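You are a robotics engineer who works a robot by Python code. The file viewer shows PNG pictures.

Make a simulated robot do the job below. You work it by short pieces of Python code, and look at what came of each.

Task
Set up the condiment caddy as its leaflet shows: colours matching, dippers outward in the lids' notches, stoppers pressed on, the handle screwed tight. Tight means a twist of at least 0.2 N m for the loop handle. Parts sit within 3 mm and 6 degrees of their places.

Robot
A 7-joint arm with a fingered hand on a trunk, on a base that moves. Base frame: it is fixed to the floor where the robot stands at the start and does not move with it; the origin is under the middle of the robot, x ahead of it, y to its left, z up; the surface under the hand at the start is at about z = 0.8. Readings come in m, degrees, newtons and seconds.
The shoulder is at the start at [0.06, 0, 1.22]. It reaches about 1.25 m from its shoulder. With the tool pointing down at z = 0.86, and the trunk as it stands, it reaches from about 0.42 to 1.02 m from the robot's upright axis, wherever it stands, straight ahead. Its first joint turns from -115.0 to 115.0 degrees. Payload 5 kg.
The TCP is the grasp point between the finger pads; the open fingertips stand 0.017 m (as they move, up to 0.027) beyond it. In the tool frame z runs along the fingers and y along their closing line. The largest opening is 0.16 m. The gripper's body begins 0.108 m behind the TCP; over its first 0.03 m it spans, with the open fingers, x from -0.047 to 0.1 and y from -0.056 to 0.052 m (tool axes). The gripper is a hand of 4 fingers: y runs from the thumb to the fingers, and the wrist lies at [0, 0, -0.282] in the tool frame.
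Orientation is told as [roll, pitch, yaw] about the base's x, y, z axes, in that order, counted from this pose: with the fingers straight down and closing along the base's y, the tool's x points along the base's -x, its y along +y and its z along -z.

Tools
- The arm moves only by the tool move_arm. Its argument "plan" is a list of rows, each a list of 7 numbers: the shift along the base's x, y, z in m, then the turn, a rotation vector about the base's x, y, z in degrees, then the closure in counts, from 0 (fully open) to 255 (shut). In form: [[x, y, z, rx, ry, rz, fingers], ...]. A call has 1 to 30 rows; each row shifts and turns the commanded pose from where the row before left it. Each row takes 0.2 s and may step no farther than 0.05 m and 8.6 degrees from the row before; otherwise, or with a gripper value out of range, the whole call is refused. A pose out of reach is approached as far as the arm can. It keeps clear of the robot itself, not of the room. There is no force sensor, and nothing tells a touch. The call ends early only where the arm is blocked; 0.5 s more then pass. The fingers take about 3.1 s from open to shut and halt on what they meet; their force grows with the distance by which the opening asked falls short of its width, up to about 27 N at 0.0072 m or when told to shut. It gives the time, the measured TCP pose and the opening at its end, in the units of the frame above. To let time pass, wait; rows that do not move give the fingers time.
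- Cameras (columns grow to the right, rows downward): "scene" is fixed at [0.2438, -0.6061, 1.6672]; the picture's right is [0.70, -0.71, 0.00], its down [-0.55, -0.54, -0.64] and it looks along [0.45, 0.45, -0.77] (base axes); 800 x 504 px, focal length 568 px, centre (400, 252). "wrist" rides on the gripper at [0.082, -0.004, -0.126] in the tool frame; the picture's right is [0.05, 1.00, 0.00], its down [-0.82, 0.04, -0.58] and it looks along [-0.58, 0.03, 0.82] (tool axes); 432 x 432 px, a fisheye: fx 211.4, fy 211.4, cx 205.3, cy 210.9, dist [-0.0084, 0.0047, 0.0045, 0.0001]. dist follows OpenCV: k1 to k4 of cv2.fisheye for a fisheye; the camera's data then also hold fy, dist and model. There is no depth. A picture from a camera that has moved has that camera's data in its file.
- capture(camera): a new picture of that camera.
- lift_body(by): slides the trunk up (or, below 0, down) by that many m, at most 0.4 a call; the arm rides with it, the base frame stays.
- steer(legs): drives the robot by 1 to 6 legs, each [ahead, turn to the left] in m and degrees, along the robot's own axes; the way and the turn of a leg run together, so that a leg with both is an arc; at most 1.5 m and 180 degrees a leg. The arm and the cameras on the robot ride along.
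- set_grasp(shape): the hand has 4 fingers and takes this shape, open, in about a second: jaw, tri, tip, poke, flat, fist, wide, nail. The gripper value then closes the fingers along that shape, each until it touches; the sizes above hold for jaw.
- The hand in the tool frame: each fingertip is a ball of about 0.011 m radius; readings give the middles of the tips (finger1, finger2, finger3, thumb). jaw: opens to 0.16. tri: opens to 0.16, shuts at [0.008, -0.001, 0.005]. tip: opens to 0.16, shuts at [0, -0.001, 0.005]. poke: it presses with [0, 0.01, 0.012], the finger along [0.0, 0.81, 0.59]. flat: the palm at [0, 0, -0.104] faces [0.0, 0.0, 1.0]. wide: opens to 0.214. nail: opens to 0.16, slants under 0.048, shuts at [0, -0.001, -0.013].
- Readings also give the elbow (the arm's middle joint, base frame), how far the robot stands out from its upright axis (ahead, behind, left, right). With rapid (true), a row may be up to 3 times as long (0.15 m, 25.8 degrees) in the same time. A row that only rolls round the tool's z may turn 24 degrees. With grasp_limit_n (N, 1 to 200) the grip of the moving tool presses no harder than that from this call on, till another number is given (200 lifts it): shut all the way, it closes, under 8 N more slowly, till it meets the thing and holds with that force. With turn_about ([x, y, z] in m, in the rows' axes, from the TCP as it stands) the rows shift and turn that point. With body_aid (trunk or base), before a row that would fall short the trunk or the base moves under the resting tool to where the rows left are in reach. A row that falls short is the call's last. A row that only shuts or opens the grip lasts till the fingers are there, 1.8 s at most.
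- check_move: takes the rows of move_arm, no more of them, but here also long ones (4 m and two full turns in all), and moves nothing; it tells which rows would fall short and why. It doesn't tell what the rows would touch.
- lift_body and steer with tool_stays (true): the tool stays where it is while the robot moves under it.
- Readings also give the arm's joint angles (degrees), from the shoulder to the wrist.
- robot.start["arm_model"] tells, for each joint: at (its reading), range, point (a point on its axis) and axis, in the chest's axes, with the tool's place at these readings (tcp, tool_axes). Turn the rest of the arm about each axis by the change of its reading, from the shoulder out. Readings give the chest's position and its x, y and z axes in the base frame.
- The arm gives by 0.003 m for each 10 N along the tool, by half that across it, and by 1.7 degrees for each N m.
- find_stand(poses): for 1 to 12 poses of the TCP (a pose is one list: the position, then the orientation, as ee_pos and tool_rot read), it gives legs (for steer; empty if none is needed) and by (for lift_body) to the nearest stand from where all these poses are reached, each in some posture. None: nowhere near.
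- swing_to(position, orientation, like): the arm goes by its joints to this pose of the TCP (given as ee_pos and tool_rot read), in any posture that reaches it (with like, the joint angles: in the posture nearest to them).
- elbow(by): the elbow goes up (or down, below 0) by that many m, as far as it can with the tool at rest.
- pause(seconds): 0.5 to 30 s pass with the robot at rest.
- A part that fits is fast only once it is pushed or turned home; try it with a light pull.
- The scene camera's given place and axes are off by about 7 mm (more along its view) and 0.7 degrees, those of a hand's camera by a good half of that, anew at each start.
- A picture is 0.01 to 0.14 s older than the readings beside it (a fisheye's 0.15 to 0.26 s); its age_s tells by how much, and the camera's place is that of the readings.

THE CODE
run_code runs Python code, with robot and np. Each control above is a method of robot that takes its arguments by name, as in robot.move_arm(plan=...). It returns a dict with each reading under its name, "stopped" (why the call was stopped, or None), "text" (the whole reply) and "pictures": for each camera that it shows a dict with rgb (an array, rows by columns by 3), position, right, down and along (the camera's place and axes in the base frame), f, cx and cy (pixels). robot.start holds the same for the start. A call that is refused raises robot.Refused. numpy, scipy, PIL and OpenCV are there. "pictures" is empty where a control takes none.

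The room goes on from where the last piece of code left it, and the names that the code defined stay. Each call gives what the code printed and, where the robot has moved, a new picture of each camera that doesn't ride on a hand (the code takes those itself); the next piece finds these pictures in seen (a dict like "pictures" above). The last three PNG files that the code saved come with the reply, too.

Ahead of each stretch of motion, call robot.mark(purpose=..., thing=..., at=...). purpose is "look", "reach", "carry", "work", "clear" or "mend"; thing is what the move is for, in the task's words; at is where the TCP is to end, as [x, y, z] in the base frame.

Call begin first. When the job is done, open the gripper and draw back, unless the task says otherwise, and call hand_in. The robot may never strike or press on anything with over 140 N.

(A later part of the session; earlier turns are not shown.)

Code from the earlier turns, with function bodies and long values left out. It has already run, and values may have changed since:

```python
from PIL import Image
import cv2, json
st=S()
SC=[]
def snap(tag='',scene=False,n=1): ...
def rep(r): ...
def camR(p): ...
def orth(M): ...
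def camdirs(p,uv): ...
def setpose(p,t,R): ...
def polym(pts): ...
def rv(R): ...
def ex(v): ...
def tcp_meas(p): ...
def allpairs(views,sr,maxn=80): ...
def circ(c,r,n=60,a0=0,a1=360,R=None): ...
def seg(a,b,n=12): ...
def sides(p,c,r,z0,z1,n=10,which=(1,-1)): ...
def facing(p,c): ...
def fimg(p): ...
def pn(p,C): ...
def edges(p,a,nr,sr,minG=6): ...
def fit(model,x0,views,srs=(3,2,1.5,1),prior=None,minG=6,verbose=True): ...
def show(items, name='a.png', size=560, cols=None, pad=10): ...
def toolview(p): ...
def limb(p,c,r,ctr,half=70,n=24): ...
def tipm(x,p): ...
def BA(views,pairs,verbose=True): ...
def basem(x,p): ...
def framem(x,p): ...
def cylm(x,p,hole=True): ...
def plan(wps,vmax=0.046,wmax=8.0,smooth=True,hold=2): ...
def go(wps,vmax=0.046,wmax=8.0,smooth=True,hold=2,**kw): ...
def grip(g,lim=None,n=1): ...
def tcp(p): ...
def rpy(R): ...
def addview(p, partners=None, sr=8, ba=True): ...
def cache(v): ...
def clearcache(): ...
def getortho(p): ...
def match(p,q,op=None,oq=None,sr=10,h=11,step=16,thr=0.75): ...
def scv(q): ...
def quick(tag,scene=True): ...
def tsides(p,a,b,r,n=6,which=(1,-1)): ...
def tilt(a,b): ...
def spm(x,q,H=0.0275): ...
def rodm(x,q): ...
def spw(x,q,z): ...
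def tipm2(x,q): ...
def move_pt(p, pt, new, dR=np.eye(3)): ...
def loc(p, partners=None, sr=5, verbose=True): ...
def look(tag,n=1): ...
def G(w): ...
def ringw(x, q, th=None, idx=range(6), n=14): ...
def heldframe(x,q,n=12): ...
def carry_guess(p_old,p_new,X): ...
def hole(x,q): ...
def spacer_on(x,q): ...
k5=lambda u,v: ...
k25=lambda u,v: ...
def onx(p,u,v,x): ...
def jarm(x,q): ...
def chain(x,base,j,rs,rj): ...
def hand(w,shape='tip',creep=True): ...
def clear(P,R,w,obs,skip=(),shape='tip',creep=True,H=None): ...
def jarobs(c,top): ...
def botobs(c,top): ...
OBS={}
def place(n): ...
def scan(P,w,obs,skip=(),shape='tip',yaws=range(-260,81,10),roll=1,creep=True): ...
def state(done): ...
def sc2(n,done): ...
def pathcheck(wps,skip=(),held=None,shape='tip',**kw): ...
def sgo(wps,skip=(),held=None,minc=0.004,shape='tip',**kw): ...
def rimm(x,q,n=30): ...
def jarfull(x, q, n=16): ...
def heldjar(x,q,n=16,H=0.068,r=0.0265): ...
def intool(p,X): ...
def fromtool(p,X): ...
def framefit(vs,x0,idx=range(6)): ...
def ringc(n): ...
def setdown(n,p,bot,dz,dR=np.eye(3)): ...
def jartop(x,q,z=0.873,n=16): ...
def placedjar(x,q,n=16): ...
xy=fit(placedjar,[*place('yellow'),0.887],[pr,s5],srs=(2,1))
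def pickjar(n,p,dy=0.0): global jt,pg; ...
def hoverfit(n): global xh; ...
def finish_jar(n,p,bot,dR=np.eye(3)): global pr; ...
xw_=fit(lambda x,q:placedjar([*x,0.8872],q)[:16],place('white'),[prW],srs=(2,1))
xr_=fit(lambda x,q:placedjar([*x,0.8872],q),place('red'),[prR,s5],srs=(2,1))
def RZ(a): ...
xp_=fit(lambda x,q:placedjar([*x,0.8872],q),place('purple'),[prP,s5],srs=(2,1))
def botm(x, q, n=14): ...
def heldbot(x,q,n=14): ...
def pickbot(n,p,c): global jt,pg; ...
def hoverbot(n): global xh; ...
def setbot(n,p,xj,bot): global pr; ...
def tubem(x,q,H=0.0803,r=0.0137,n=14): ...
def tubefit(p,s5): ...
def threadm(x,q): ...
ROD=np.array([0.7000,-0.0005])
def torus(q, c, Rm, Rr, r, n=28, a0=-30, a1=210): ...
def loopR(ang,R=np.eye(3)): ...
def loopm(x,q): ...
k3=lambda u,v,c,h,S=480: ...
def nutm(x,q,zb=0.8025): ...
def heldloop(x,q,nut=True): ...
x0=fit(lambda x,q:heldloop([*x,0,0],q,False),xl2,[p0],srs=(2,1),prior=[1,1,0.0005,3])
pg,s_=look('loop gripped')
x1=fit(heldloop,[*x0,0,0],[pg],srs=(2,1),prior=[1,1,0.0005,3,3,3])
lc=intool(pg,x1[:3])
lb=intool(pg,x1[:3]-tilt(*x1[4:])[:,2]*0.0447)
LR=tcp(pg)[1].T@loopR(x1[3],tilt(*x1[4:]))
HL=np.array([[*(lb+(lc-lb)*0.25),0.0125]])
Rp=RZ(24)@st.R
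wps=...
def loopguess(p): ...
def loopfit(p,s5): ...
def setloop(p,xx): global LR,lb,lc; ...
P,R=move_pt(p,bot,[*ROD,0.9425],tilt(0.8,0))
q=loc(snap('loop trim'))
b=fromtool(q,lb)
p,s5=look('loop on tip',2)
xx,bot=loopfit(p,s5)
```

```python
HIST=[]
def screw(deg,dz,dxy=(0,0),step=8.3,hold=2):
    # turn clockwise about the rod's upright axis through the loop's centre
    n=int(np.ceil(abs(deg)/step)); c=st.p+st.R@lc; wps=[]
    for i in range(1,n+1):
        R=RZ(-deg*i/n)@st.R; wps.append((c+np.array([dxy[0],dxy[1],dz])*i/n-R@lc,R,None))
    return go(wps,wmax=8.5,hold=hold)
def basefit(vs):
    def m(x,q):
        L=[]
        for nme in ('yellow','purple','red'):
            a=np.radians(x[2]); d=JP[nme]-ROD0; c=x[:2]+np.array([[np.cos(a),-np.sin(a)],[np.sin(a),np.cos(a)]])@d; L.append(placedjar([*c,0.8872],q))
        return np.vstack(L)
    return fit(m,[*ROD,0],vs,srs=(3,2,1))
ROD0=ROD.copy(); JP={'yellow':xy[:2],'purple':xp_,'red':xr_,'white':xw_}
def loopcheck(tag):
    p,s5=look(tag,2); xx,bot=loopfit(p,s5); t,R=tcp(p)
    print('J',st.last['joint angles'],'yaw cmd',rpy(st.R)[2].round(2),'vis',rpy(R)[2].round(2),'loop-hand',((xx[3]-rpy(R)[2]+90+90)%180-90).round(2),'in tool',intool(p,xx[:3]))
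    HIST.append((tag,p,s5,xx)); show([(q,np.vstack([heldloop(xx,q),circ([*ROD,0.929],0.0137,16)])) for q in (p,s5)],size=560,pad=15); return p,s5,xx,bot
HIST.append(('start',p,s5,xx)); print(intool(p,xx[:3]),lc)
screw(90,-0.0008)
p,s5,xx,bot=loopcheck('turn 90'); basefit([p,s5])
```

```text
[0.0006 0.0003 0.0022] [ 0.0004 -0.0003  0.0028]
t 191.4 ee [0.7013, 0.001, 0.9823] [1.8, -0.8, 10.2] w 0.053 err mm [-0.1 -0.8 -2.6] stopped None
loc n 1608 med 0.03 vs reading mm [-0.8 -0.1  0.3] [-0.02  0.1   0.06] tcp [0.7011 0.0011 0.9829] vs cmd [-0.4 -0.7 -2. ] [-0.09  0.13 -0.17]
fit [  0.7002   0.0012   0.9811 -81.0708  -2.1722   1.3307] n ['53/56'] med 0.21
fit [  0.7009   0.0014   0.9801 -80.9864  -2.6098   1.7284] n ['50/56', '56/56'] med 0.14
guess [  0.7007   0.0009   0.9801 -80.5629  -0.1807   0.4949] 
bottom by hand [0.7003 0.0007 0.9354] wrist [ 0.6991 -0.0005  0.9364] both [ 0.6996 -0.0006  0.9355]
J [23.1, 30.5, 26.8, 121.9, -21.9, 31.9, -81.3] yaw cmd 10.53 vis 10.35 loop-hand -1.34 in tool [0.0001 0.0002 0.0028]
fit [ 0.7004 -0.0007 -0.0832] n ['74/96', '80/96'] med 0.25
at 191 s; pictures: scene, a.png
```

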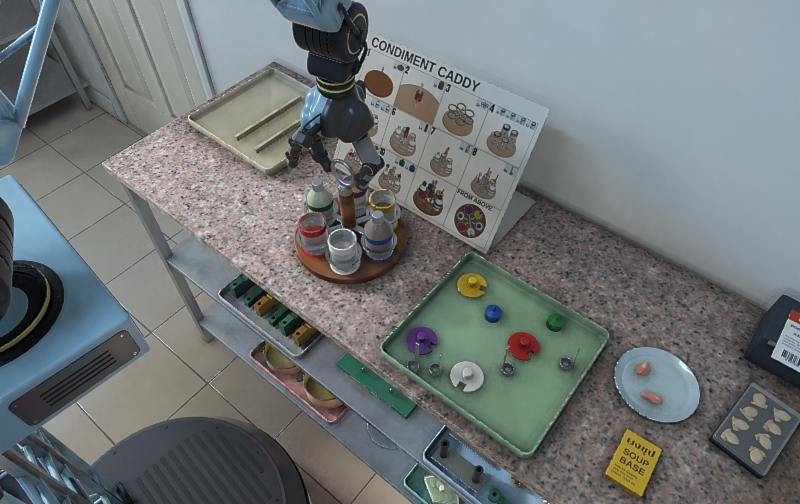

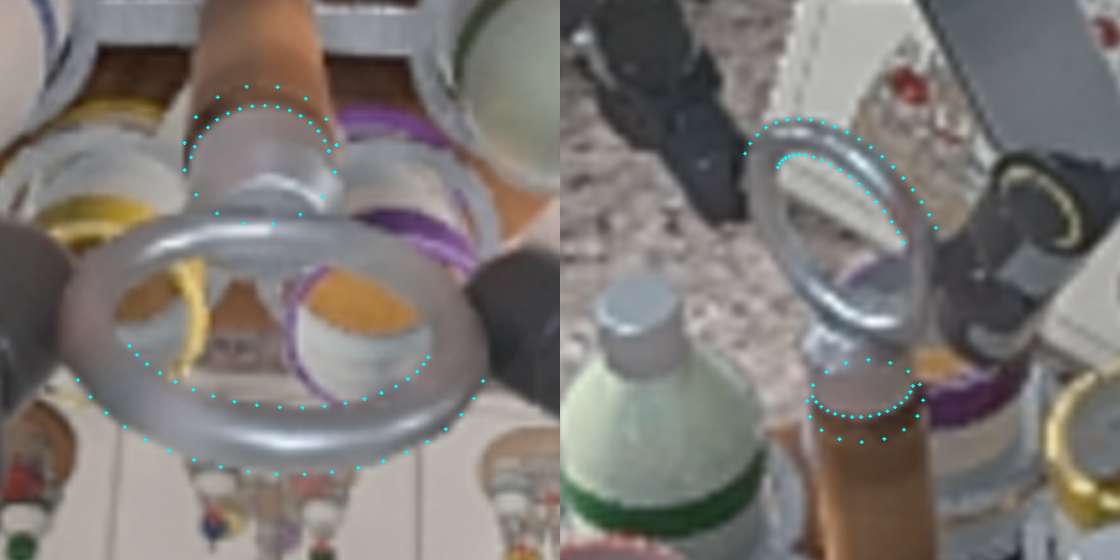

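```python
go([(st.p+[-0.0009,-0.0017,-0.001],None,None,0.0015),(st.p+[-0.0009,-0.0017,-0.003],None,None,0.001)],hold=2)
p,s5,xx,bot=loopcheck('lower 3')
```

```text
t 193.1 ee [0.7019, -0.0006, 0.9796] [1.9, -0.8, 10.3] w 0.0531 err mm [ 1.4 -0.7 -2.3] stopped None
loc n 1591 med 0.03 vs reading mm [-0.9  0.6 -0. ] [0.06 0.09 0.07] tcp [ 0.7009 -0.0001  0.9795] vs cmd [ 0.4 -0.2 -2.4] [ 0.07  0.15 -0.09]
fit [  0.6998  -0.0005   0.9782 -82.7906  -0.6975   0.9425] n ['49/56'] med 0.16
fit [  0.7005   0.       0.9773 -81.4514  -1.367    1.3818] n ['49/56', '55/56'] med 0.14
guess [  0.7006  -0.0003   0.9767 -80.4809  -0.022    0.5096] 
bottom by hand [ 0.7002 -0.0003  0.932 ] wrist [ 0.6991 -0.001   0.9335] both [ 0.6994 -0.001   0.9326]
J [23.3, 30.8, 26.7, 121.9, -22.0, 31.6, -81.5] yaw cmd 10.53 vis 10.43 loop-hand -1.88 in tool [0.0005 0.0001 0.0022]
at 193 s; pictures: scene, a.png
```

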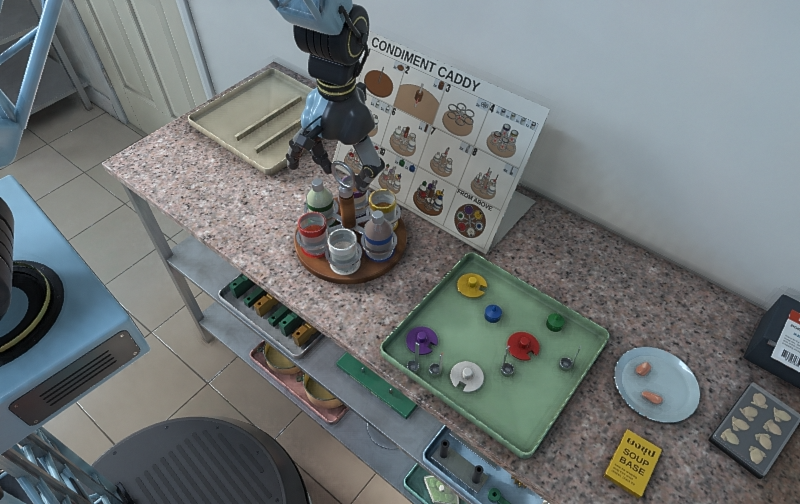

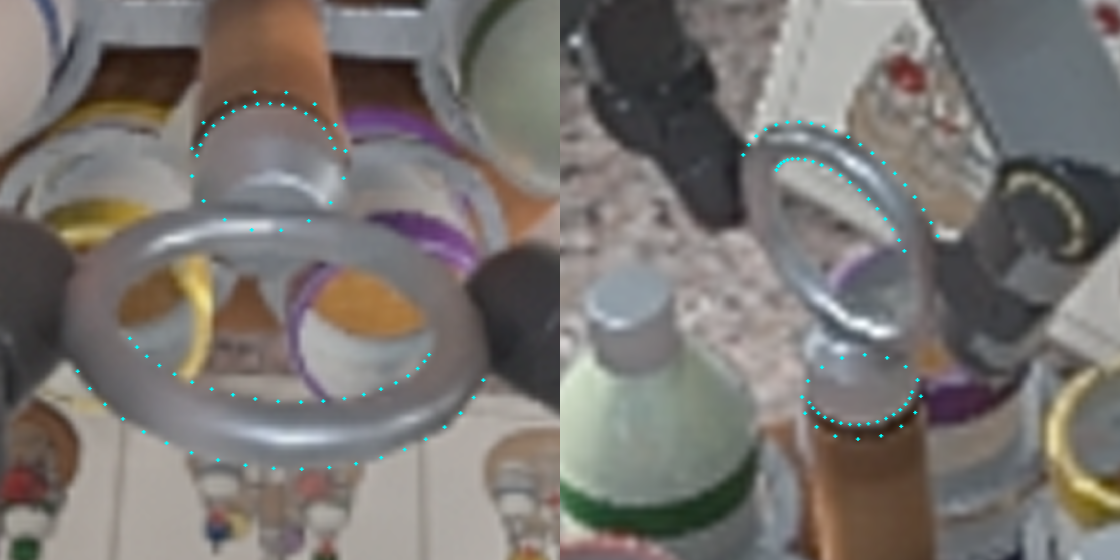

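```python
go([(st.p+[-0.0004,-0.0004,-0.0015],None,None,0.001)],hold=2)
p,s5,xx,bot=loopcheck('lower 4.5')
```

```text
t 194.4 ee [0.7018, -0.0007, 0.9792] [1.9, -0.8, 10.3] w 0.0531 err mm [ 1.7 -0.4 -1.2] stopped None
loc n 1590 med 0.03 vs reading mm [-0.8  0.6 -0. ] [0.07 0.08 0.07] tcp [ 0.7009 -0.0002  0.9791] vs cmd [ 0.8  0.1 -1.3] [ 0.09  0.11 -0.08]
fit [  0.6999  -0.0004   0.9782 -81.9928  -0.6832   1.1767] n ['53/56'] med 0.21
fit [  0.7004  -0.       0.9774 -81.6314  -1.3645   1.3215] n ['53/56', '54/56'] med 0.13
guess [  0.7005  -0.0005   0.9763 -80.4723  -0.008    0.4771] 
bottom by hand [ 0.7001 -0.0005  0.9316] wrist [ 0.699  -0.001   0.9336] both [ 0.6994 -0.0011  0.9327]
J [23.3, 30.8, 26.7, 122.0, -22.0, 31.5, -81.5] yaw cmd 10.53 vis 10.44 loop-hand -2.07 in tool [0.0004 0.0002 0.0018]
at 194 s; pictures: scene, a.png
```

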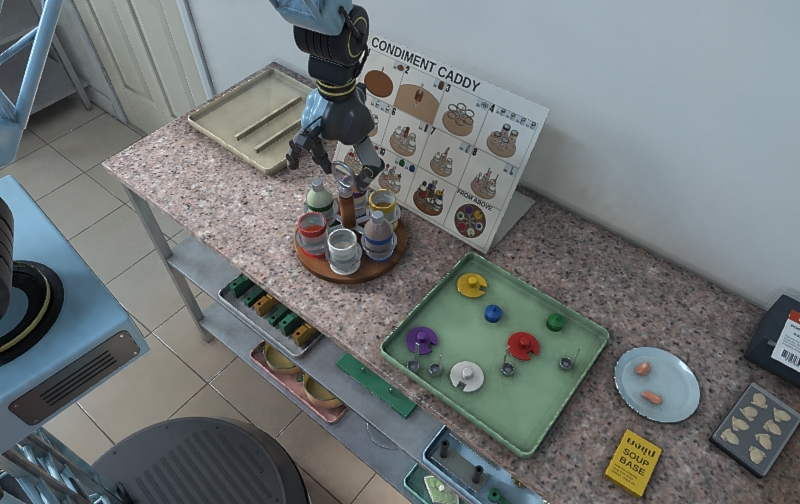

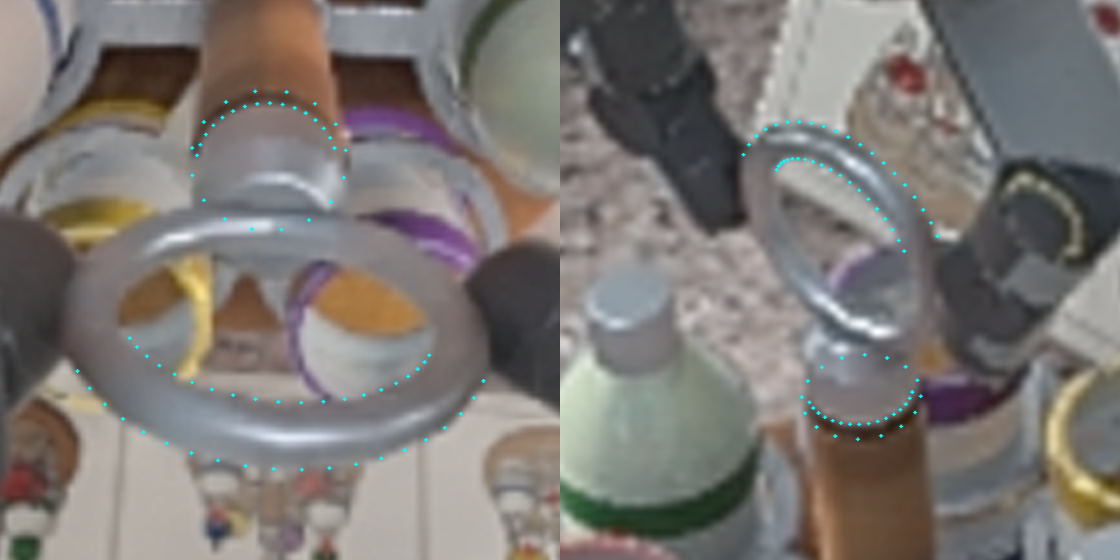

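```python
lc=intool(p,xx[:3])*np.array([1,1,1]); 
screw(120,-0.0007,(-0.0003,-0.0002))
p,s5,xx,bot=loopcheck('turn 120'); basefit([p,s5])
```

```text
t 198.3 ee [0.6999, -0.0016, 0.9792] [2.1, -0.9, -109.8] w 0.0523 err mm [ 0.9 -1.  -0.5] stopped None
loc n 576 med 0.08 vs reading mm [-0.4  0.1 -0.2] [-0.06 -0.1   0.27] tcp [ 0.6996 -0.0016  0.9788] vs cmd [ 0.6 -1.  -1. ] [-0.24 -0.25 -0.01]
fit [  0.7006  -0.0008   0.9775 158.9214   1.5159   0.0863] n ['44/56'] med 0.21
fit [  0.7005  -0.0003   0.9781 158.8097   1.1774  -0.0225] n ['46/56', '50/56'] med 0.24
guess [  0.7     -0.0013   0.977  159.6058   0.1241  -0.3452] 
bottom by hand [ 0.6999 -0.0011  0.9312] wrist [0.7005 0.0004 0.9329] both [0.7005 0.0006 0.9334]
J [-7.7, 27.9, -8.1, 123.2, 4.8, 27.6, 16.0] yaw cmd -109.47 vis -109.48 loop-hand -1.71 in tool [0.0015 0.0003 0.0007]
fit [ 0.7005 -0.0008  0.119 ] n ['90/96', '77/96'] med 0.31
at 198 s; pictures: scene, a.png
```

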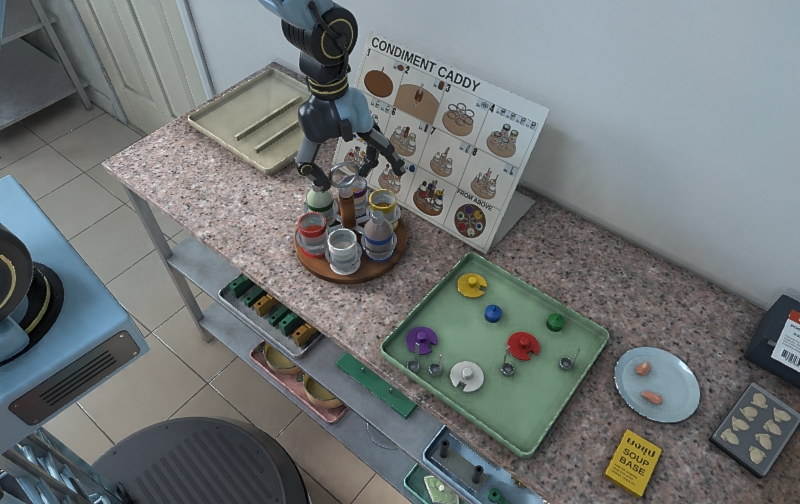

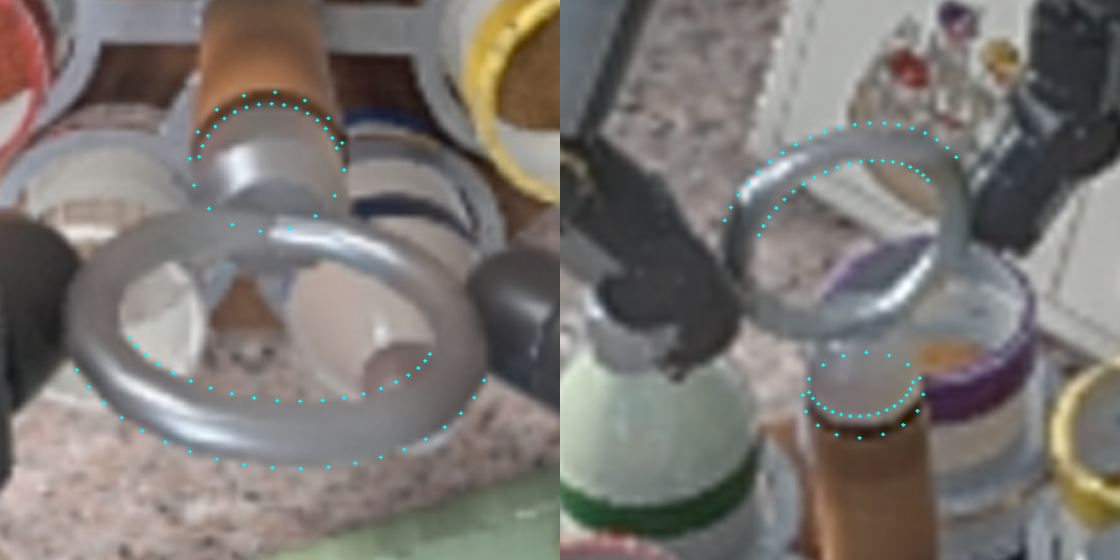

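```python
def nutz(s):
    x=fit(lambda x,q:circ([*ROD,x[0]],0.013,14,facing(q,ROD)-50,facing(q,ROD)+50),[0.9325],[s],srs=(1.2,1,0.8),verbose=False); return round(x[0],5)
print([(h[0],nutz(h[2])) for h in HIST[2:]])
screw(150,-0.0006)
p,s5,xx,bot=loopcheck('turn 270'); basefit([p,s5]); print(nutz(s5))
```

```text
[('lower 3', np.float64(0.93251)), ('lower 4.5', np.float64(0.9325)), ('turn 120', np.float64(0.93224))]
t 203.0 ee [0.6989, 0.0001, 0.9793] [1.9, -0.8, 100.3] w 0.0523 err mm [-0.6 -0.   0.2] stopped None
loc n 1027 med 0.1 vs reading mm [ 0.1 -0.3 -0.6] [0.11 0.08 0.09] tcp [ 0.6991 -0.0004  0.9781] vs cmd [-0.5 -0.5 -1. ] [ 0.14  0.06 -0.06]
fit [ 0.6988 -0.0007  0.9763  8.46   -1.5368 -1.3711] n ['53/56'] med 0.18
fit [ 0.6995 -0.0011  0.9771  6.8401 -1.4043 -0.553 ] n ['51/56', '51/56'] med 0.19
guess [ 0.6989 -0.0008  0.9764  9.5505 -0.2275 -0.0407] 
bottom by hand [ 0.6994 -0.0009  0.9306] wrist [ 0.6999 -0.0019  0.9317] both [ 0.6999 -0.0022  0.9324]
J [-35.7, 37.3, -44.3, 120.5, 41.1, 40.9, 133.1] yaw cmd 100.53 vis 100.47 loop-hand -3.63 in tool [ 0.0008 -0.0003  0.001 ]
fit [ 0.7001 -0.0009  0.1969] n ['72/96', '83/96'] med 0.21
0.93183
at 203 s; pictures: scene, a.png
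```

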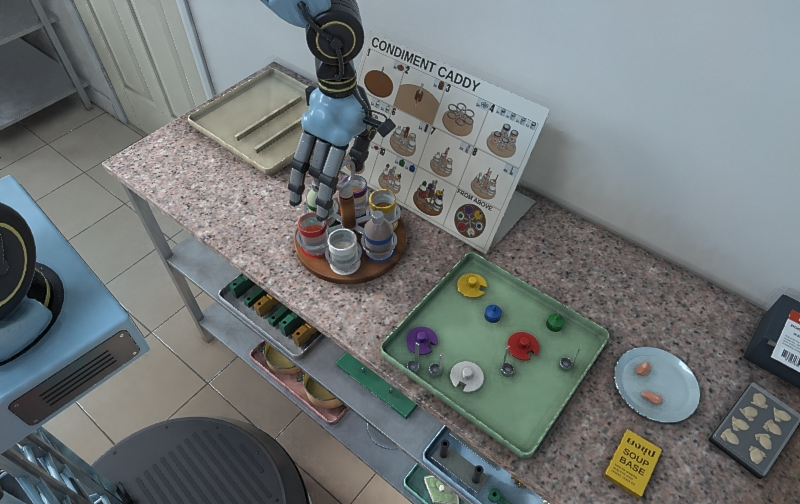

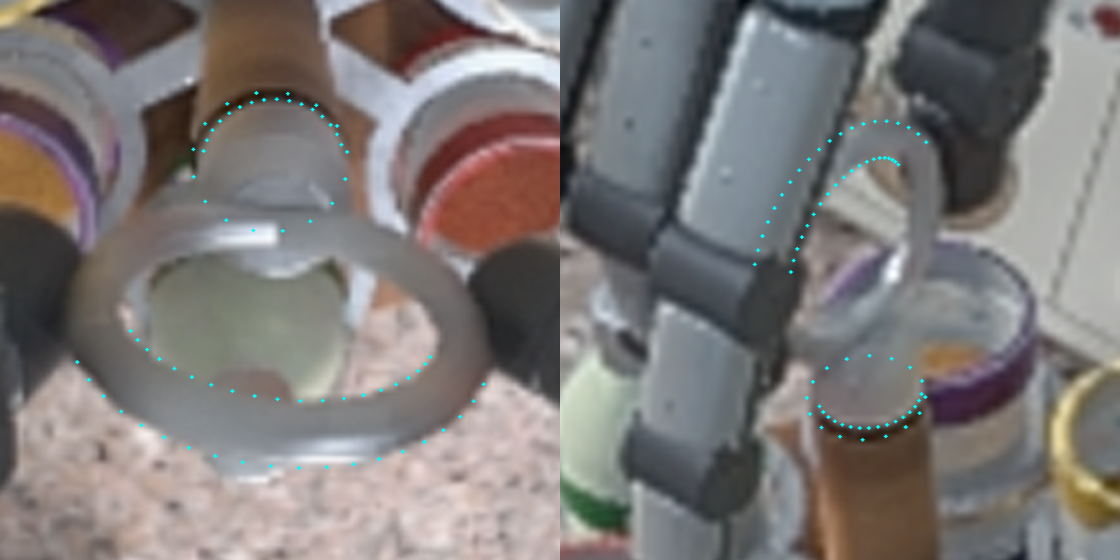

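```python
def rewind(p,xx,deg=360,dz=None):
    t,R=tcp(p); zc=xx[2]
    grip(G(0.078))
    # aim: balls at the loop's mid-height, hand centred on the rod
    d=np.array([*ROD,zc-0.0004])-(t+R@np.array([0,0,0.005])); d[2]=(zc-0.0004+0.005+0.0022)-st.p[2]; d[:2]*=0.6
    ax=-st.R[:,2]; n=int(np.ceil((deg-16)/23)); a=(deg-16)/n
    rows=[[*d,*(ax*7),st.g]]+[[0,0,0,*(ax*a),st.g]]*n+[[0,0,0,*(ax*7),st.g],[0,0,0,*(ax*2),st.g],[0,0,0,0,0,0,st.g],[0,0,0,0,0,0,st.g]]
    r=robot.move_arm(plan=[[float(v) for v in r_] for r_ in rows]); assert not r['stopped'],r['text']
    st.p=st.p+d; st.R=ex(np.radians(deg)*ax)@st.R; rep(r); print(r['joint angles'])
    p,s5=look('rewound',2)
    x=fit(lambda x,q:heldloop([*ROD,x[0],x[1],0,0],q,False),[zc,xx[3]],[p,s5],srs=(2,1.5,1)); print('loop in tool',intool(p,[*ROD,x[0]]),'angle',((x[1]-rpy(tcp(p)[1])[2]+180)%180-90).round(2),'nut z',nutz(s5))
    show([(q,np.vstack([heldloop([*ROD,*x,0,0],q),circ([*ROD,0.929],0.0137,16)])) for q in (p,s5)],size=560,pad=25)
    return p,x
robot.mark(purpose='work',thing='loop handle',at=[*ROD,0.981])
p,xq=rewind(p,[*xx[:2],0.9765,9.5])
```

```text
t 204.7 ee [0.7004, -0.0002, 0.9796] [1.9, -0.8, 100.3] w 0.0775 err mm [ 0.9 -0.3  0.5] stopped None
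[[0.0295, 0.1204, -0.0116], [0.0005, 0.049, 0.0067], [-0.0298, 0.1214, -0.0107], [0.0005, -0.052, 0.0036]]
t 209.3 ee [0.6998, 0.0002, 0.9826] [1.7, -0.7, 100.5] w 0.0776 err mm [-0.4  0.2 -0.7] stopped None
[36.8, 37.4, 45.5, 120.4, -40.4, 41.0, -154.7]
loc n 1108 med 0.09 vs reading mm [-0.3 -0.7 -0.5] [0.07 0.16 0.09] tcp [ 0.6994 -0.0012  0.9822] vs cmd [-0.8 -1.2 -1.1] [-0.01  0.05  0.02]
fit [0.9771 4.4514] n ['34/40', '33/40'] med 0.26
loop in tool [-0.0005 -0.0009  0.0051] angle -6.09 nut z 0.93184
at 209 s; pictures: scene, a.png
```

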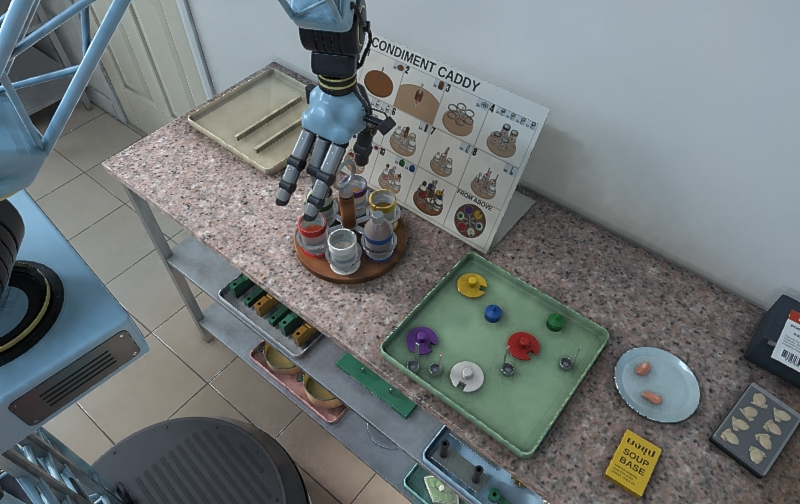

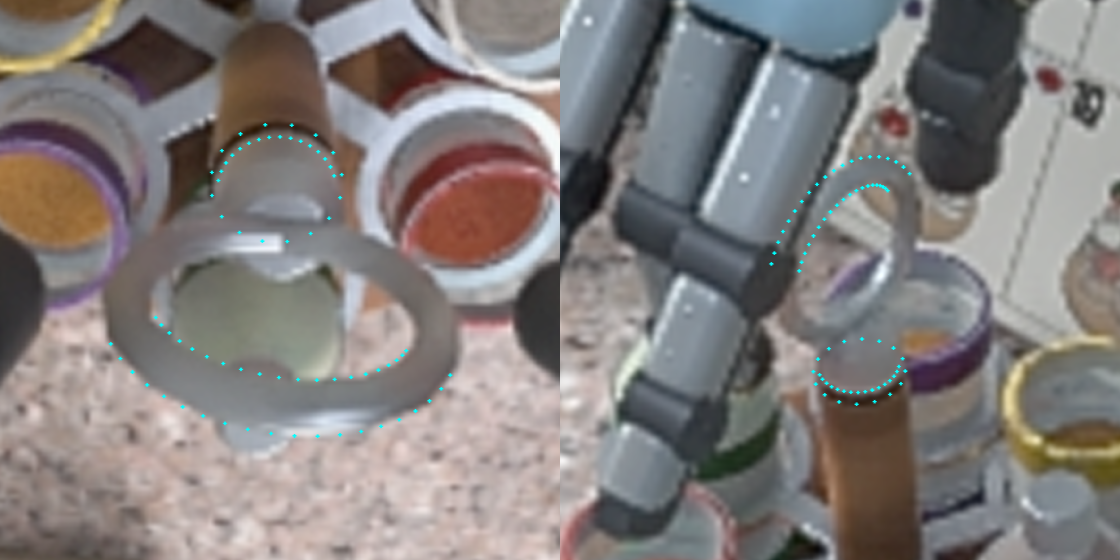

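```python
def loopang(p,s5,x):
    x=fit(lambda x,q:torus(q,[x[2],x[3],x[0]],loopR(x[1]),0.0256,0.004,n=44,a0=-50,a1=230),[x[0],x[1],*ROD],[p,s5],srs=(2,1.5,1),prior=[1,30,0.0005,0.0005])
    e=(x[1]-rpy(tcp(p)[1])[2]+180)%180-90; print('loop vs hand',round(e,2)); return x,e
s5=SC[-1]; xq,e=loopang(p,s5,xq)
def regrip(p,xq,e,force=20):
    global lc,lb,LR
    t,R=tcp(p); d=np.array([*xq[2:4],xq[0]-0.0003])-(t+R@np.array([0,0,0.005]))
    go([(st.p+d,RZ(e)@st.R,G(0.068))],smooth=False,hold=0)
    grip(255,force); assert 0.049<st.last['grip_width']<0.058
    q,s=look('loop regripped',2); x,e=loopang(q,s,xq); setloop(q,np.array([*x[2:4],x[0],x[1],0,0])); print(lc); return q,s,x
q,s,xq=regrip(p,xq,e)
screw(180,-0.0009)
p,s5=look('turn 450',2); xq,e=loopang(p,s5,[xq[0]-0.0006,xq[1]-180]); print(nutz(s5),st.last['joint angles']); basefit([p,s5])
show([(q_,torus(q_,[*xq[2:4],xq[0]],loopR(xq[1]),0.0256,0.004)) for q_ in (p,s5)],size=560,pad=25)
```

```text
fit [ 0.978   4.522   0.6999 -0.0014] n ['83/88', '76/88'] med 0.23
loop vs hand -6.02
t 210.0 ee [0.7012, -0.0014, 0.984] [1.9, -0.7, 94.4] w 0.0668 err mm [ 0.4 -1.2  0.2] stopped None
t 211.5 ee [0.7013, -0.0006, 0.9837] [2.0, -0.7, 94.5] w 0.0542 err mm [ 0.5 -0.4 -0.1] stopped None
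[[0.0293, 0.106, 0.0002], [-0.0002, 0.0375, 0.0061], [-0.0299, 0.112, -0.0046], [-0.0007, -0.0385, 0.0052]]
loc n 1086 med 0.1 vs reading mm [-0.4 -1.7 -0.5] [ 0.08 -0.04  0.02] tcp [ 0.7001 -0.0019  0.9817] vs cmd [-0.7 -1.7 -2.1] [-0.    0.05  0.12]
fit [ 0.9776  5.4383  0.6997 -0.0011] n ['75/88', '76/88'] med 0.26
loop vs hand 0.82
[-0.0008  0.0002  0.004 ]
t 216.8 ee [0.6996, -0.0002, 0.983] [1.7, -0.8, -86.0] w 0.0534 err mm [-0.4 -1.6  0.1] stopped None
loc n 634 med 0.08 vs reading mm [ 0.1  1.1 -0.5] [-0.18 -0.15  0.34] tcp [0.7002 0.001  0.9818] vs cmd [ 0.3 -0.4 -1.1] [-0.15  0.   -0.12]
fit [   0.9764 -173.8212    0.7002   -0.0006] n ['67/88', '75/88'] med 0.26
loop vs hand 1.79
0.93105 [-3.9, 27.3, -3.9, 123.1, 2.4, 27.9, -5.8]
fit [ 0.7005 -0.0008  0.0452] n ['82/96', '77/96'] med 0.25
at 217 s; pictures: scene, a.png
```

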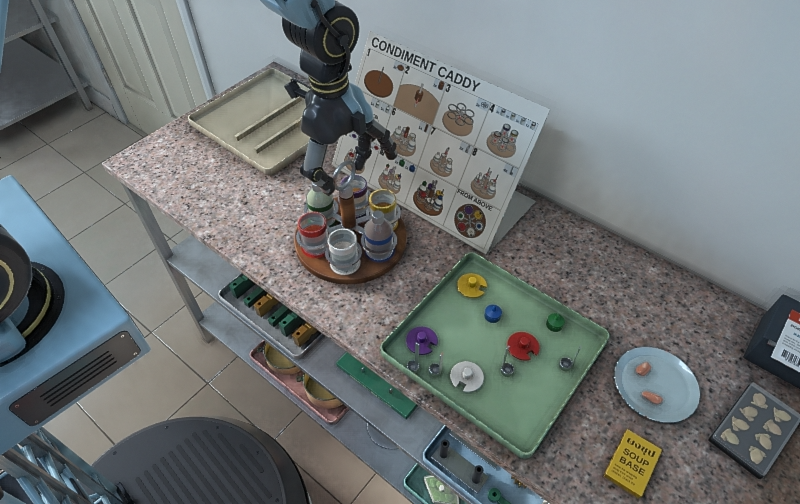

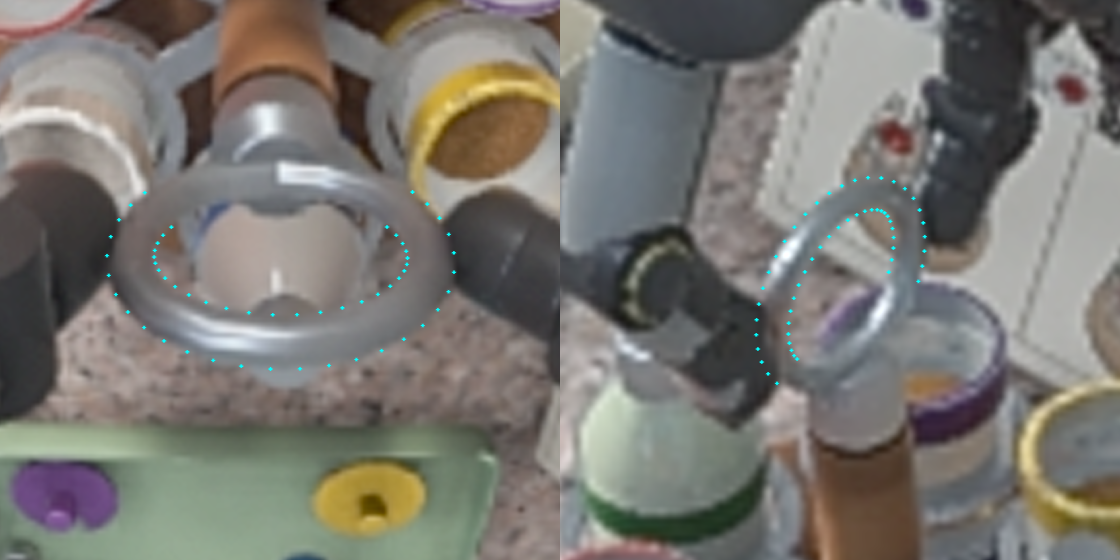

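```python
TOT=450
def step(deg,dz):
    global xq,TOT,p,s5
    screw(deg,dz); TOT+=deg
    p,s5=look(f'turn {TOT}',2); xq,e=loopang(p,s5,[xq[0]-deg/360*0.0015,xq[1]-deg]); b=basefit([p,s5])
    lag=np.degrees(rv(tcp(p)[1]@p['cR'].T))[2]
    print('== total',TOT,'nut z',nutz(s5),'loop lag',round(e,2),'wrist lag',round(lag,2),'base',b.round(4),'J7',st.last['joint angles'][6])
    show([(q_,torus(q_,[*xq[2:4],xq[0]],loopR(xq[1]),0.0256,0.004)) for q_ in (p,s5)],size=560,pad=25)
    return e,lag,b[2]
e,lag,b=step(90,-0.0004)
if abs(b)<0.7 and e<4: e,lag,b=step(90,-0.0004)
```

```text
t 219.9 ee [0.7009, 0.0012, 0.9818] [1.7, -0.7, -175.6] w 0.0532 err mm [-0.3  0.2 -0.7] stopped None
loc n 1031 med 0.03 vs reading mm [-0.2 -1.4  0.2] [-0.05  0.07 -0.09] tcp [ 0.7011 -0.0011  0.9817] vs cmd [-0.  -2.2 -0.8] [ 0.16  0.03 -0.18]
fit [   0.9768 -263.7073    0.6999   -0.0015] n ['77/88', '74/88'] med 0.2
loop vs hand 1.97
fit [ 0.7005 -0.0012  0.0614] n ['80/96', '76/96'] med 0.25
== total 540 nut z 0.93075 loop lag 1.97 wrist lag -0.18 base [ 0.7005 -0.0012  0.0614] J7 66.1
t 223.0 ee [0.7004, -0.0009, 0.9837] [1.9, -0.9, 94.3] w 0.0532 err mm [-0.4 -0.7  1.6] stopped None
loc n 1091 med 0.1 vs reading mm [ 0.2 -0.7 -1.3] [0.07 0.11 0.21] tcp [ 0.7002 -0.002   0.9816] vs cmd [-0.6 -1.8 -0.4] [0.2  0.17 0.09]
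fit [   0.9767 -353.3938    0.6998   -0.0014] n ['75/88', '75/88'] med 0.25
loop vs hand 2.01
fit [ 0.7003 -0.0008  0.1796] n ['71/96', '77/96'] med 0.18
== total 630 nut z 0.93042 loop lag 2.01 wrist lag 0.09 base [ 0.7003 -0.0008  0.1796] J7 136.1
at 223 s; pictures: scene, a.png
```

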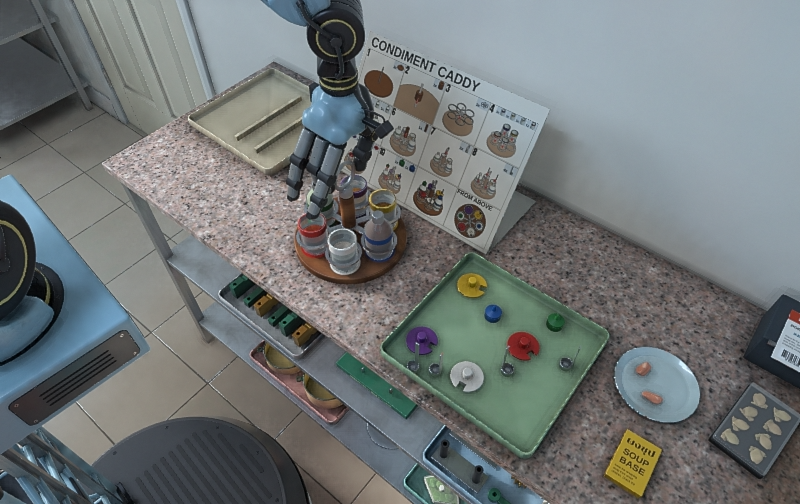

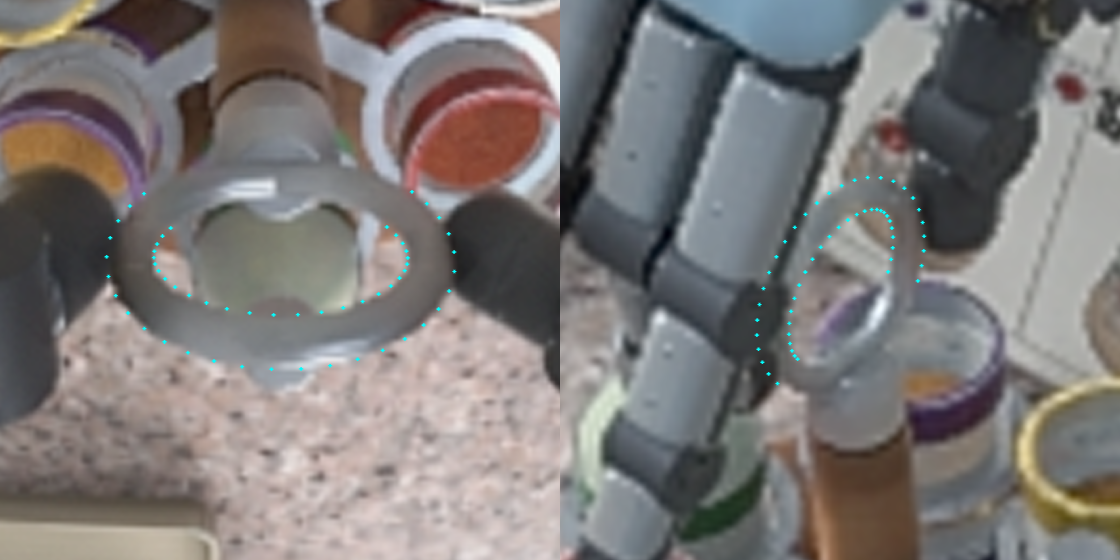

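```python
pS=p
p,xq_=rewind(p,[*xq[2:4],0.9757,xq[1]])
s5=SC[-1]; xq,e=loopang(p,s5,xq_)
q,s,xq=regrip(p,xq,e,22)
Image.fromarray(np.hstack([cv2.resize(h['rgb'][172:202,330:360],None,fx=16,fy=16,interpolation=cv2.INTER_CUBIC) for h in (HIST[3][2],HIST[5][2],s5)])).save('b.png')
```

```text
t 224.7 ee [0.7008, -0.0006, 0.983] [2.0, -0.9, 94.5] w 0.078 err mm [-0.  -0.4  0.9] stopped None
[[0.0303, 0.124, -0.0133], [0.0, 0.05, 0.006], [-0.0298, 0.1247, -0.014], [-0.0001, -0.0522, 0.0034]]
t 229.3 ee [0.7023, 0.0008, 0.9836] [1.9, -0.8, 94.5] w 0.078 err mm [1.5 0.2 1.1] stopped None
[33.6, 35.4, 41.1, 120.3, -35.9, 39.2, -152.8]
loc n 1158 med 0.1 vs reading mm [-0.9 -1.3 -0.3] [0.08 0.07 0.19] tcp [ 0.7005 -0.0007  0.9836] vs cmd [-0.3 -1.4  1.1] [0.02 0.04 0.21]
fit [   0.9759 -353.1991] n ['36/40', '37/40'] med 0.31
loop in tool [-0.0002  0.0002  0.0078] angle 2.09 nut z 0.93045
fit [   0.977  -352.3625    0.6999   -0.0015] n ['77/88', '83/88'] med 0.23
loop vs hand 2.92
t 229.9 ee [0.7, -0.0003, 0.9829] [1.7, -0.8, 96.9] w 0.0641 err mm [-0.3 -0.1  2.3] stopped None
t 231.4 ee [0.7005, -0.0002, 0.9825] [1.8, -0.7, 97.6] w 0.0541 err mm [ 0.2 -0.   1.9] stopped None
[[0.03, 0.107, -0.001], [0.0006, 0.0382, 0.0062], [-0.0302, 0.1097, -0.0032], [-0.0005, -0.0382, 0.0038]]
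loc n 1063 med 0.09 vs reading mm [-0.3 -0.9 -0.3] [ 0.08  0.12 -0.  ] tcp [ 0.7005 -0.0019  0.9812] vs cmd [ 0.2 -1.7  0.6] [0.02 0.   0.22]
fit [   0.9766 -353.6218    0.6999   -0.0014] n ['73/88', '77/88'] med 0.25
loop vs hand -1.27
[-0.0005  0.0003  0.0046]
at 231 s; pictures: scene, a.png, b.png
```

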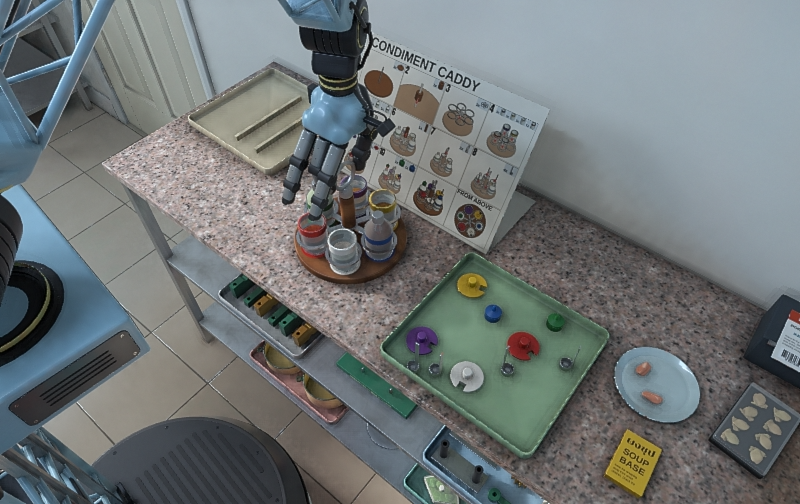

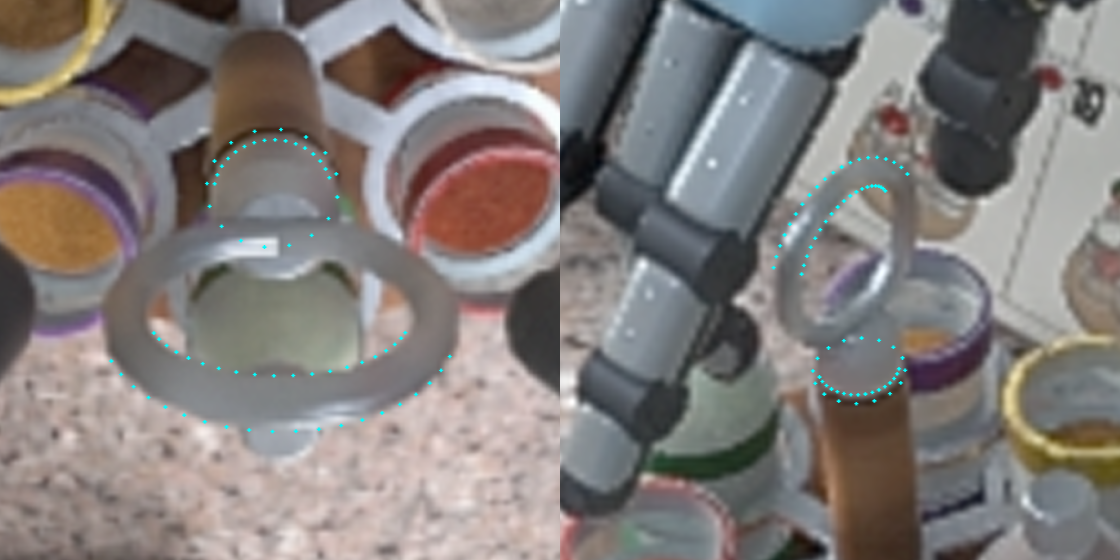

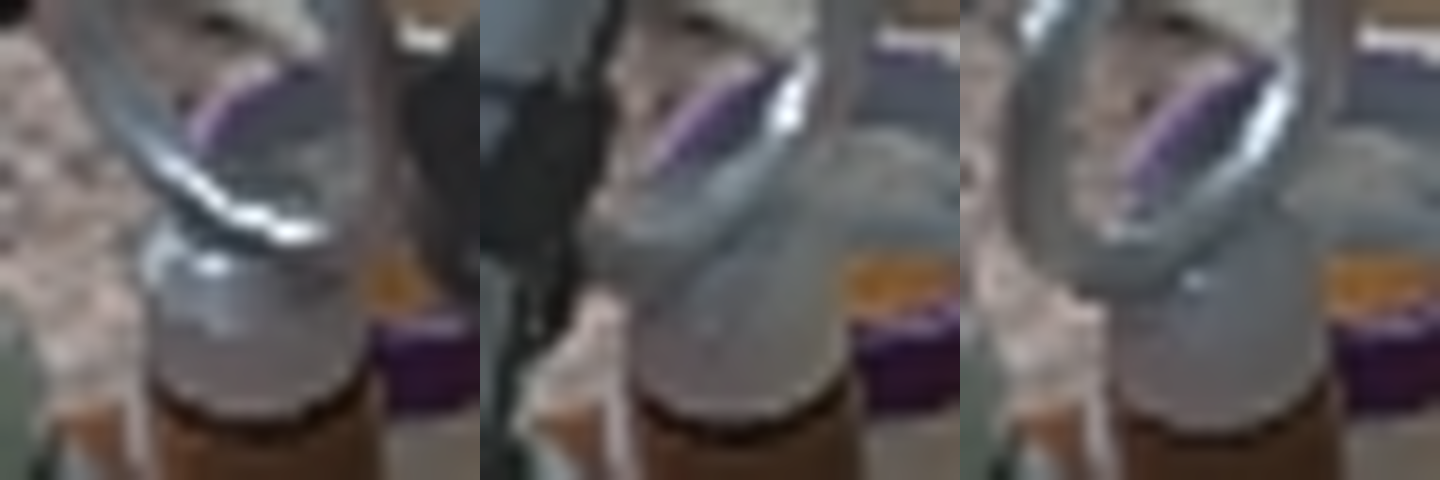

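```python
import io,contextlib
def qstep(deg,dz):
    f=io.StringIO()
    with contextlib.redirect_stdout(f): r=step(deg,dz)
    L=f.getvalue().splitlines(); print(L[-1],'|',[l for l in L if l.startswith('loc')][0].split('vs cmd')[1],'w',st.last['grip_width']); return r
e,lag,b=qstep(90,-0.0006); e0=e
while abs(b)<0.8 and e<e0+2.0 and lag<0.45 and st.last['joint angles'][6]<135:
    e,lag,b=qstep(33,-0.00015)
```

```text
== total 720 nut z 0.9302 loop lag -1.03 wrist lag -0.05 base [ 0.7009 -0.0015 -0.0484] J7 -83.8 |  [-0.2 -0.9  0.7] [-0.15 -0.22 -0.05] w 0.0541
== total 753 nut z 0.93039 loop lag -1.14 wrist lag -0.05 base [ 0.7003 -0.0008  0.103 ] J7 -57.1 |  [-0.2 -0.5  0.5] [-0.23 -0.11 -0.05] w 0.0543
== total 786 nut z 0.93002 loop lag -1.86 wrist lag 0.17 base [ 0.7003 -0.0005  0.0494] J7 -31.3 |  [ 0.1 -0.4  0.3] [-0.14  0.09  0.17] w 0.0543
== total 819 nut z 0.93002 loop lag -0.47 wrist lag -0.08 base [ 0.7007 -0.0006  0.1102] J7 -4.3 |  [ 0.3 -0.   0.9] [-0.04  0.02 -0.08] w 0.0543
== total 852 nut z 0.92998 loop lag -0.59 wrist lag 0.15 base [ 0.7003 -0.0009  0.1786] J7 22.5 |  [ 0.3 -0.9  1.4] [-0.09  0.03  0.15] w 0.0539
== total 885 nut z 0.92969 loop lag -0.81 wrist lag -0.11 base [ 0.7004 -0.0011  0.1987] J7 49.0 |  [ 0.7 -1.7  1.2] [ 0.34  0.05 -0.11] w 0.0537
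== total 918 nut z 0.92997 loop lag -0.03 wrist lag 0.08 base [ 0.7008 -0.0011 -0.0569] J7 73.8 |  [ 0.7 -1.9  1.3] [0.16 0.13 0.08] w 0.0537
== total 951 nut z 0.9296 loop lag -1.3 wrist lag 0.22 base [ 0.7004 -0.001   0.0541] J7 99.6 |  [ 0.6 -2.1  1.4] [ 0.29 -0.06  0.22] w 0.0537
== total 984 nut z 0.92963 loop lag -0.27 wrist lag -0.16 base [ 0.7001 -0.0009  0.1325] J7 126.1 |  [ 0.  -2.2  1.6] [ 0.2  -0.22 -0.16] w 0.0537
== total 1017 nut z 0.92948 loop lag 0.18 wrist lag -0.03 base [ 0.7003 -0.0008  0.083 ] J7 153.4 |  [-0.1 -1.8  2. ] [ 0.02 -0.14 -0.03] w 0.0537
at 250 s; pictures: scene, a.png
```

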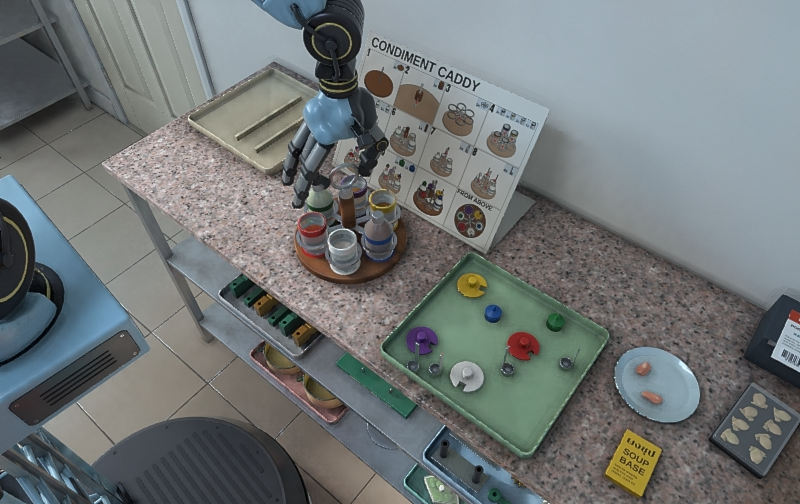

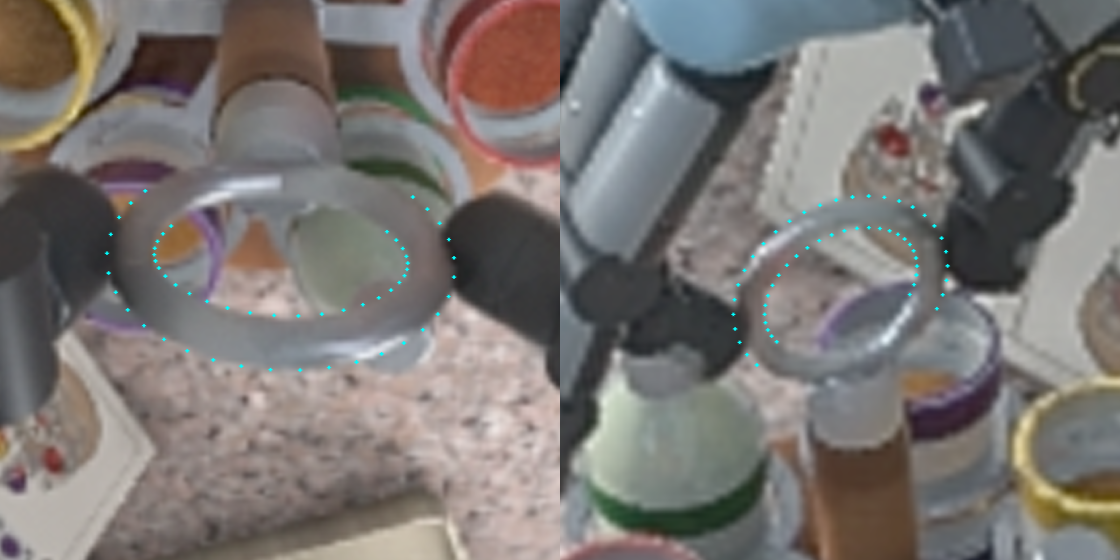

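```python
def rewind2(p,zc,ang,deg):
    t,R=tcp(p); grip(G(0.078))
    R1=ex(np.radians(deg)*-st.R[:,2])@st.R
    Rd=RZ(deg)@st.R; dv=np.degrees(rv(Rd@R1.T))
    d=np.array([*ROD,0])-(st.p+Rd@np.array([0,0,0.005]))*[1,1,0]+[0,0.0003,0]; d[2]=zc+0.0045-st.p[2]
    ax=-st.R[:,2]; n=int(np.ceil((deg-14)/23)); a=(deg-14)/n
    rows=[[*d,*(ax*7),st.g]]+[[0,0,0,*(ax*a),st.g]]*n+[[0,0,0,*(ax*7+dv),st.g]]+[[0,0,0,0,0,0,st.g]]*3
    R=st.R.copy()
    for r_ in rows: R=ex(np.radians(r_[3:6]))@R
    r=robot.move_arm(plan=[[float(v) for v in r_] for r_ in rows]); assert not r['stopped'],r['text']
    st.p=st.p+d; st.R=R; rep(r); print(r['joint angles'],rpy(R))
    return look('rewound',2)
p,s5=rewind2(p,0.9752,xq[1],180)
xq,e=loopang(p,s5,[0.9752,xq[1]+180])
show([(q_,torus(q_,[*xq[2:4],xq[0]],loopR(xq[1]),0.0256,0.004)) for q_ in (p,s5)],name='b.png',size=560,pad=25)
q,s,xq=regrip(p,xq,e,24)
b0=basefit([q,s])
```

```text
t 252.0 ee [0.7002, -0.0008, 0.9831] [1.6, -0.7, 70.3] w 0.0774 err mm [ 0.2 -0.4  4.5] stopped None
[[0.0295, 0.1208, -0.0108], [-0.0001, 0.0488, 0.0048], [-0.0308, 0.1212, -0.0105], [0.0001, -0.0513, 0.0039]]
t 255.4 ee [0.6991, -0.0011, 0.9838] [1.7, -0.5, -109.5] w 0.0777 err mm [-0.8 -1.   4.1] stopped None
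[-13.3, 28.3, -15.1, 122.9, 12.5, 28.8, 8.6] [   1.9406   -0.5565 -109.5681]
loc n 660 med 0.08 vs reading mm [ 0.8 -0.3  0.4] [-0.13 -0.07  0.09] tcp [ 0.7011 -0.001   0.9834] vs cmd [ 1.2 -1.   3.7] [0.   0.19 0.15]
fit [   0.9748 -560.0437    0.7004   -0.0008] n ['79/88', '86/88'] med 0.24
loop vs hand -0.63
t 256.6 ee [0.6997, 0.0007, 0.9796] [1.7, -0.6, -110.1] w 0.0675 err mm [0.7 0.4 3.8] stopped None
t 257.7 ee [0.6999, -0.0008, 0.9777] [1.7, -0.6, -110.0] w 0.0539 err mm [ 0.9 -1.1  1.9] stopped None
[[0.0293, 0.1191, -0.0098], [0.0, 0.0373, 0.0058], [-0.0307, 0.1179, -0.0093], [0.0005, -0.0403, 0.0041]]
loc n 642 med 0.08 vs reading mm [ 0.2 -0.3  0.8] [-0.12 -0.06  0.06] tcp [ 0.7006 -0.0011  0.979 ] vs cmd [ 1.6 -1.4  3.2] [0.02 0.18 0.24]
fit [   0.9748 -560.027     0.7002   -0.0008] n ['77/88', '85/88'] med 0.23
loop vs hand -0.08
[ 0.0002 -0.0006  0.0042]
fit [ 0.7007 -0.0008  0.0494] n ['90/96', '80/96'] med 0.27
at 258 s; pictures: scene, b.png
```

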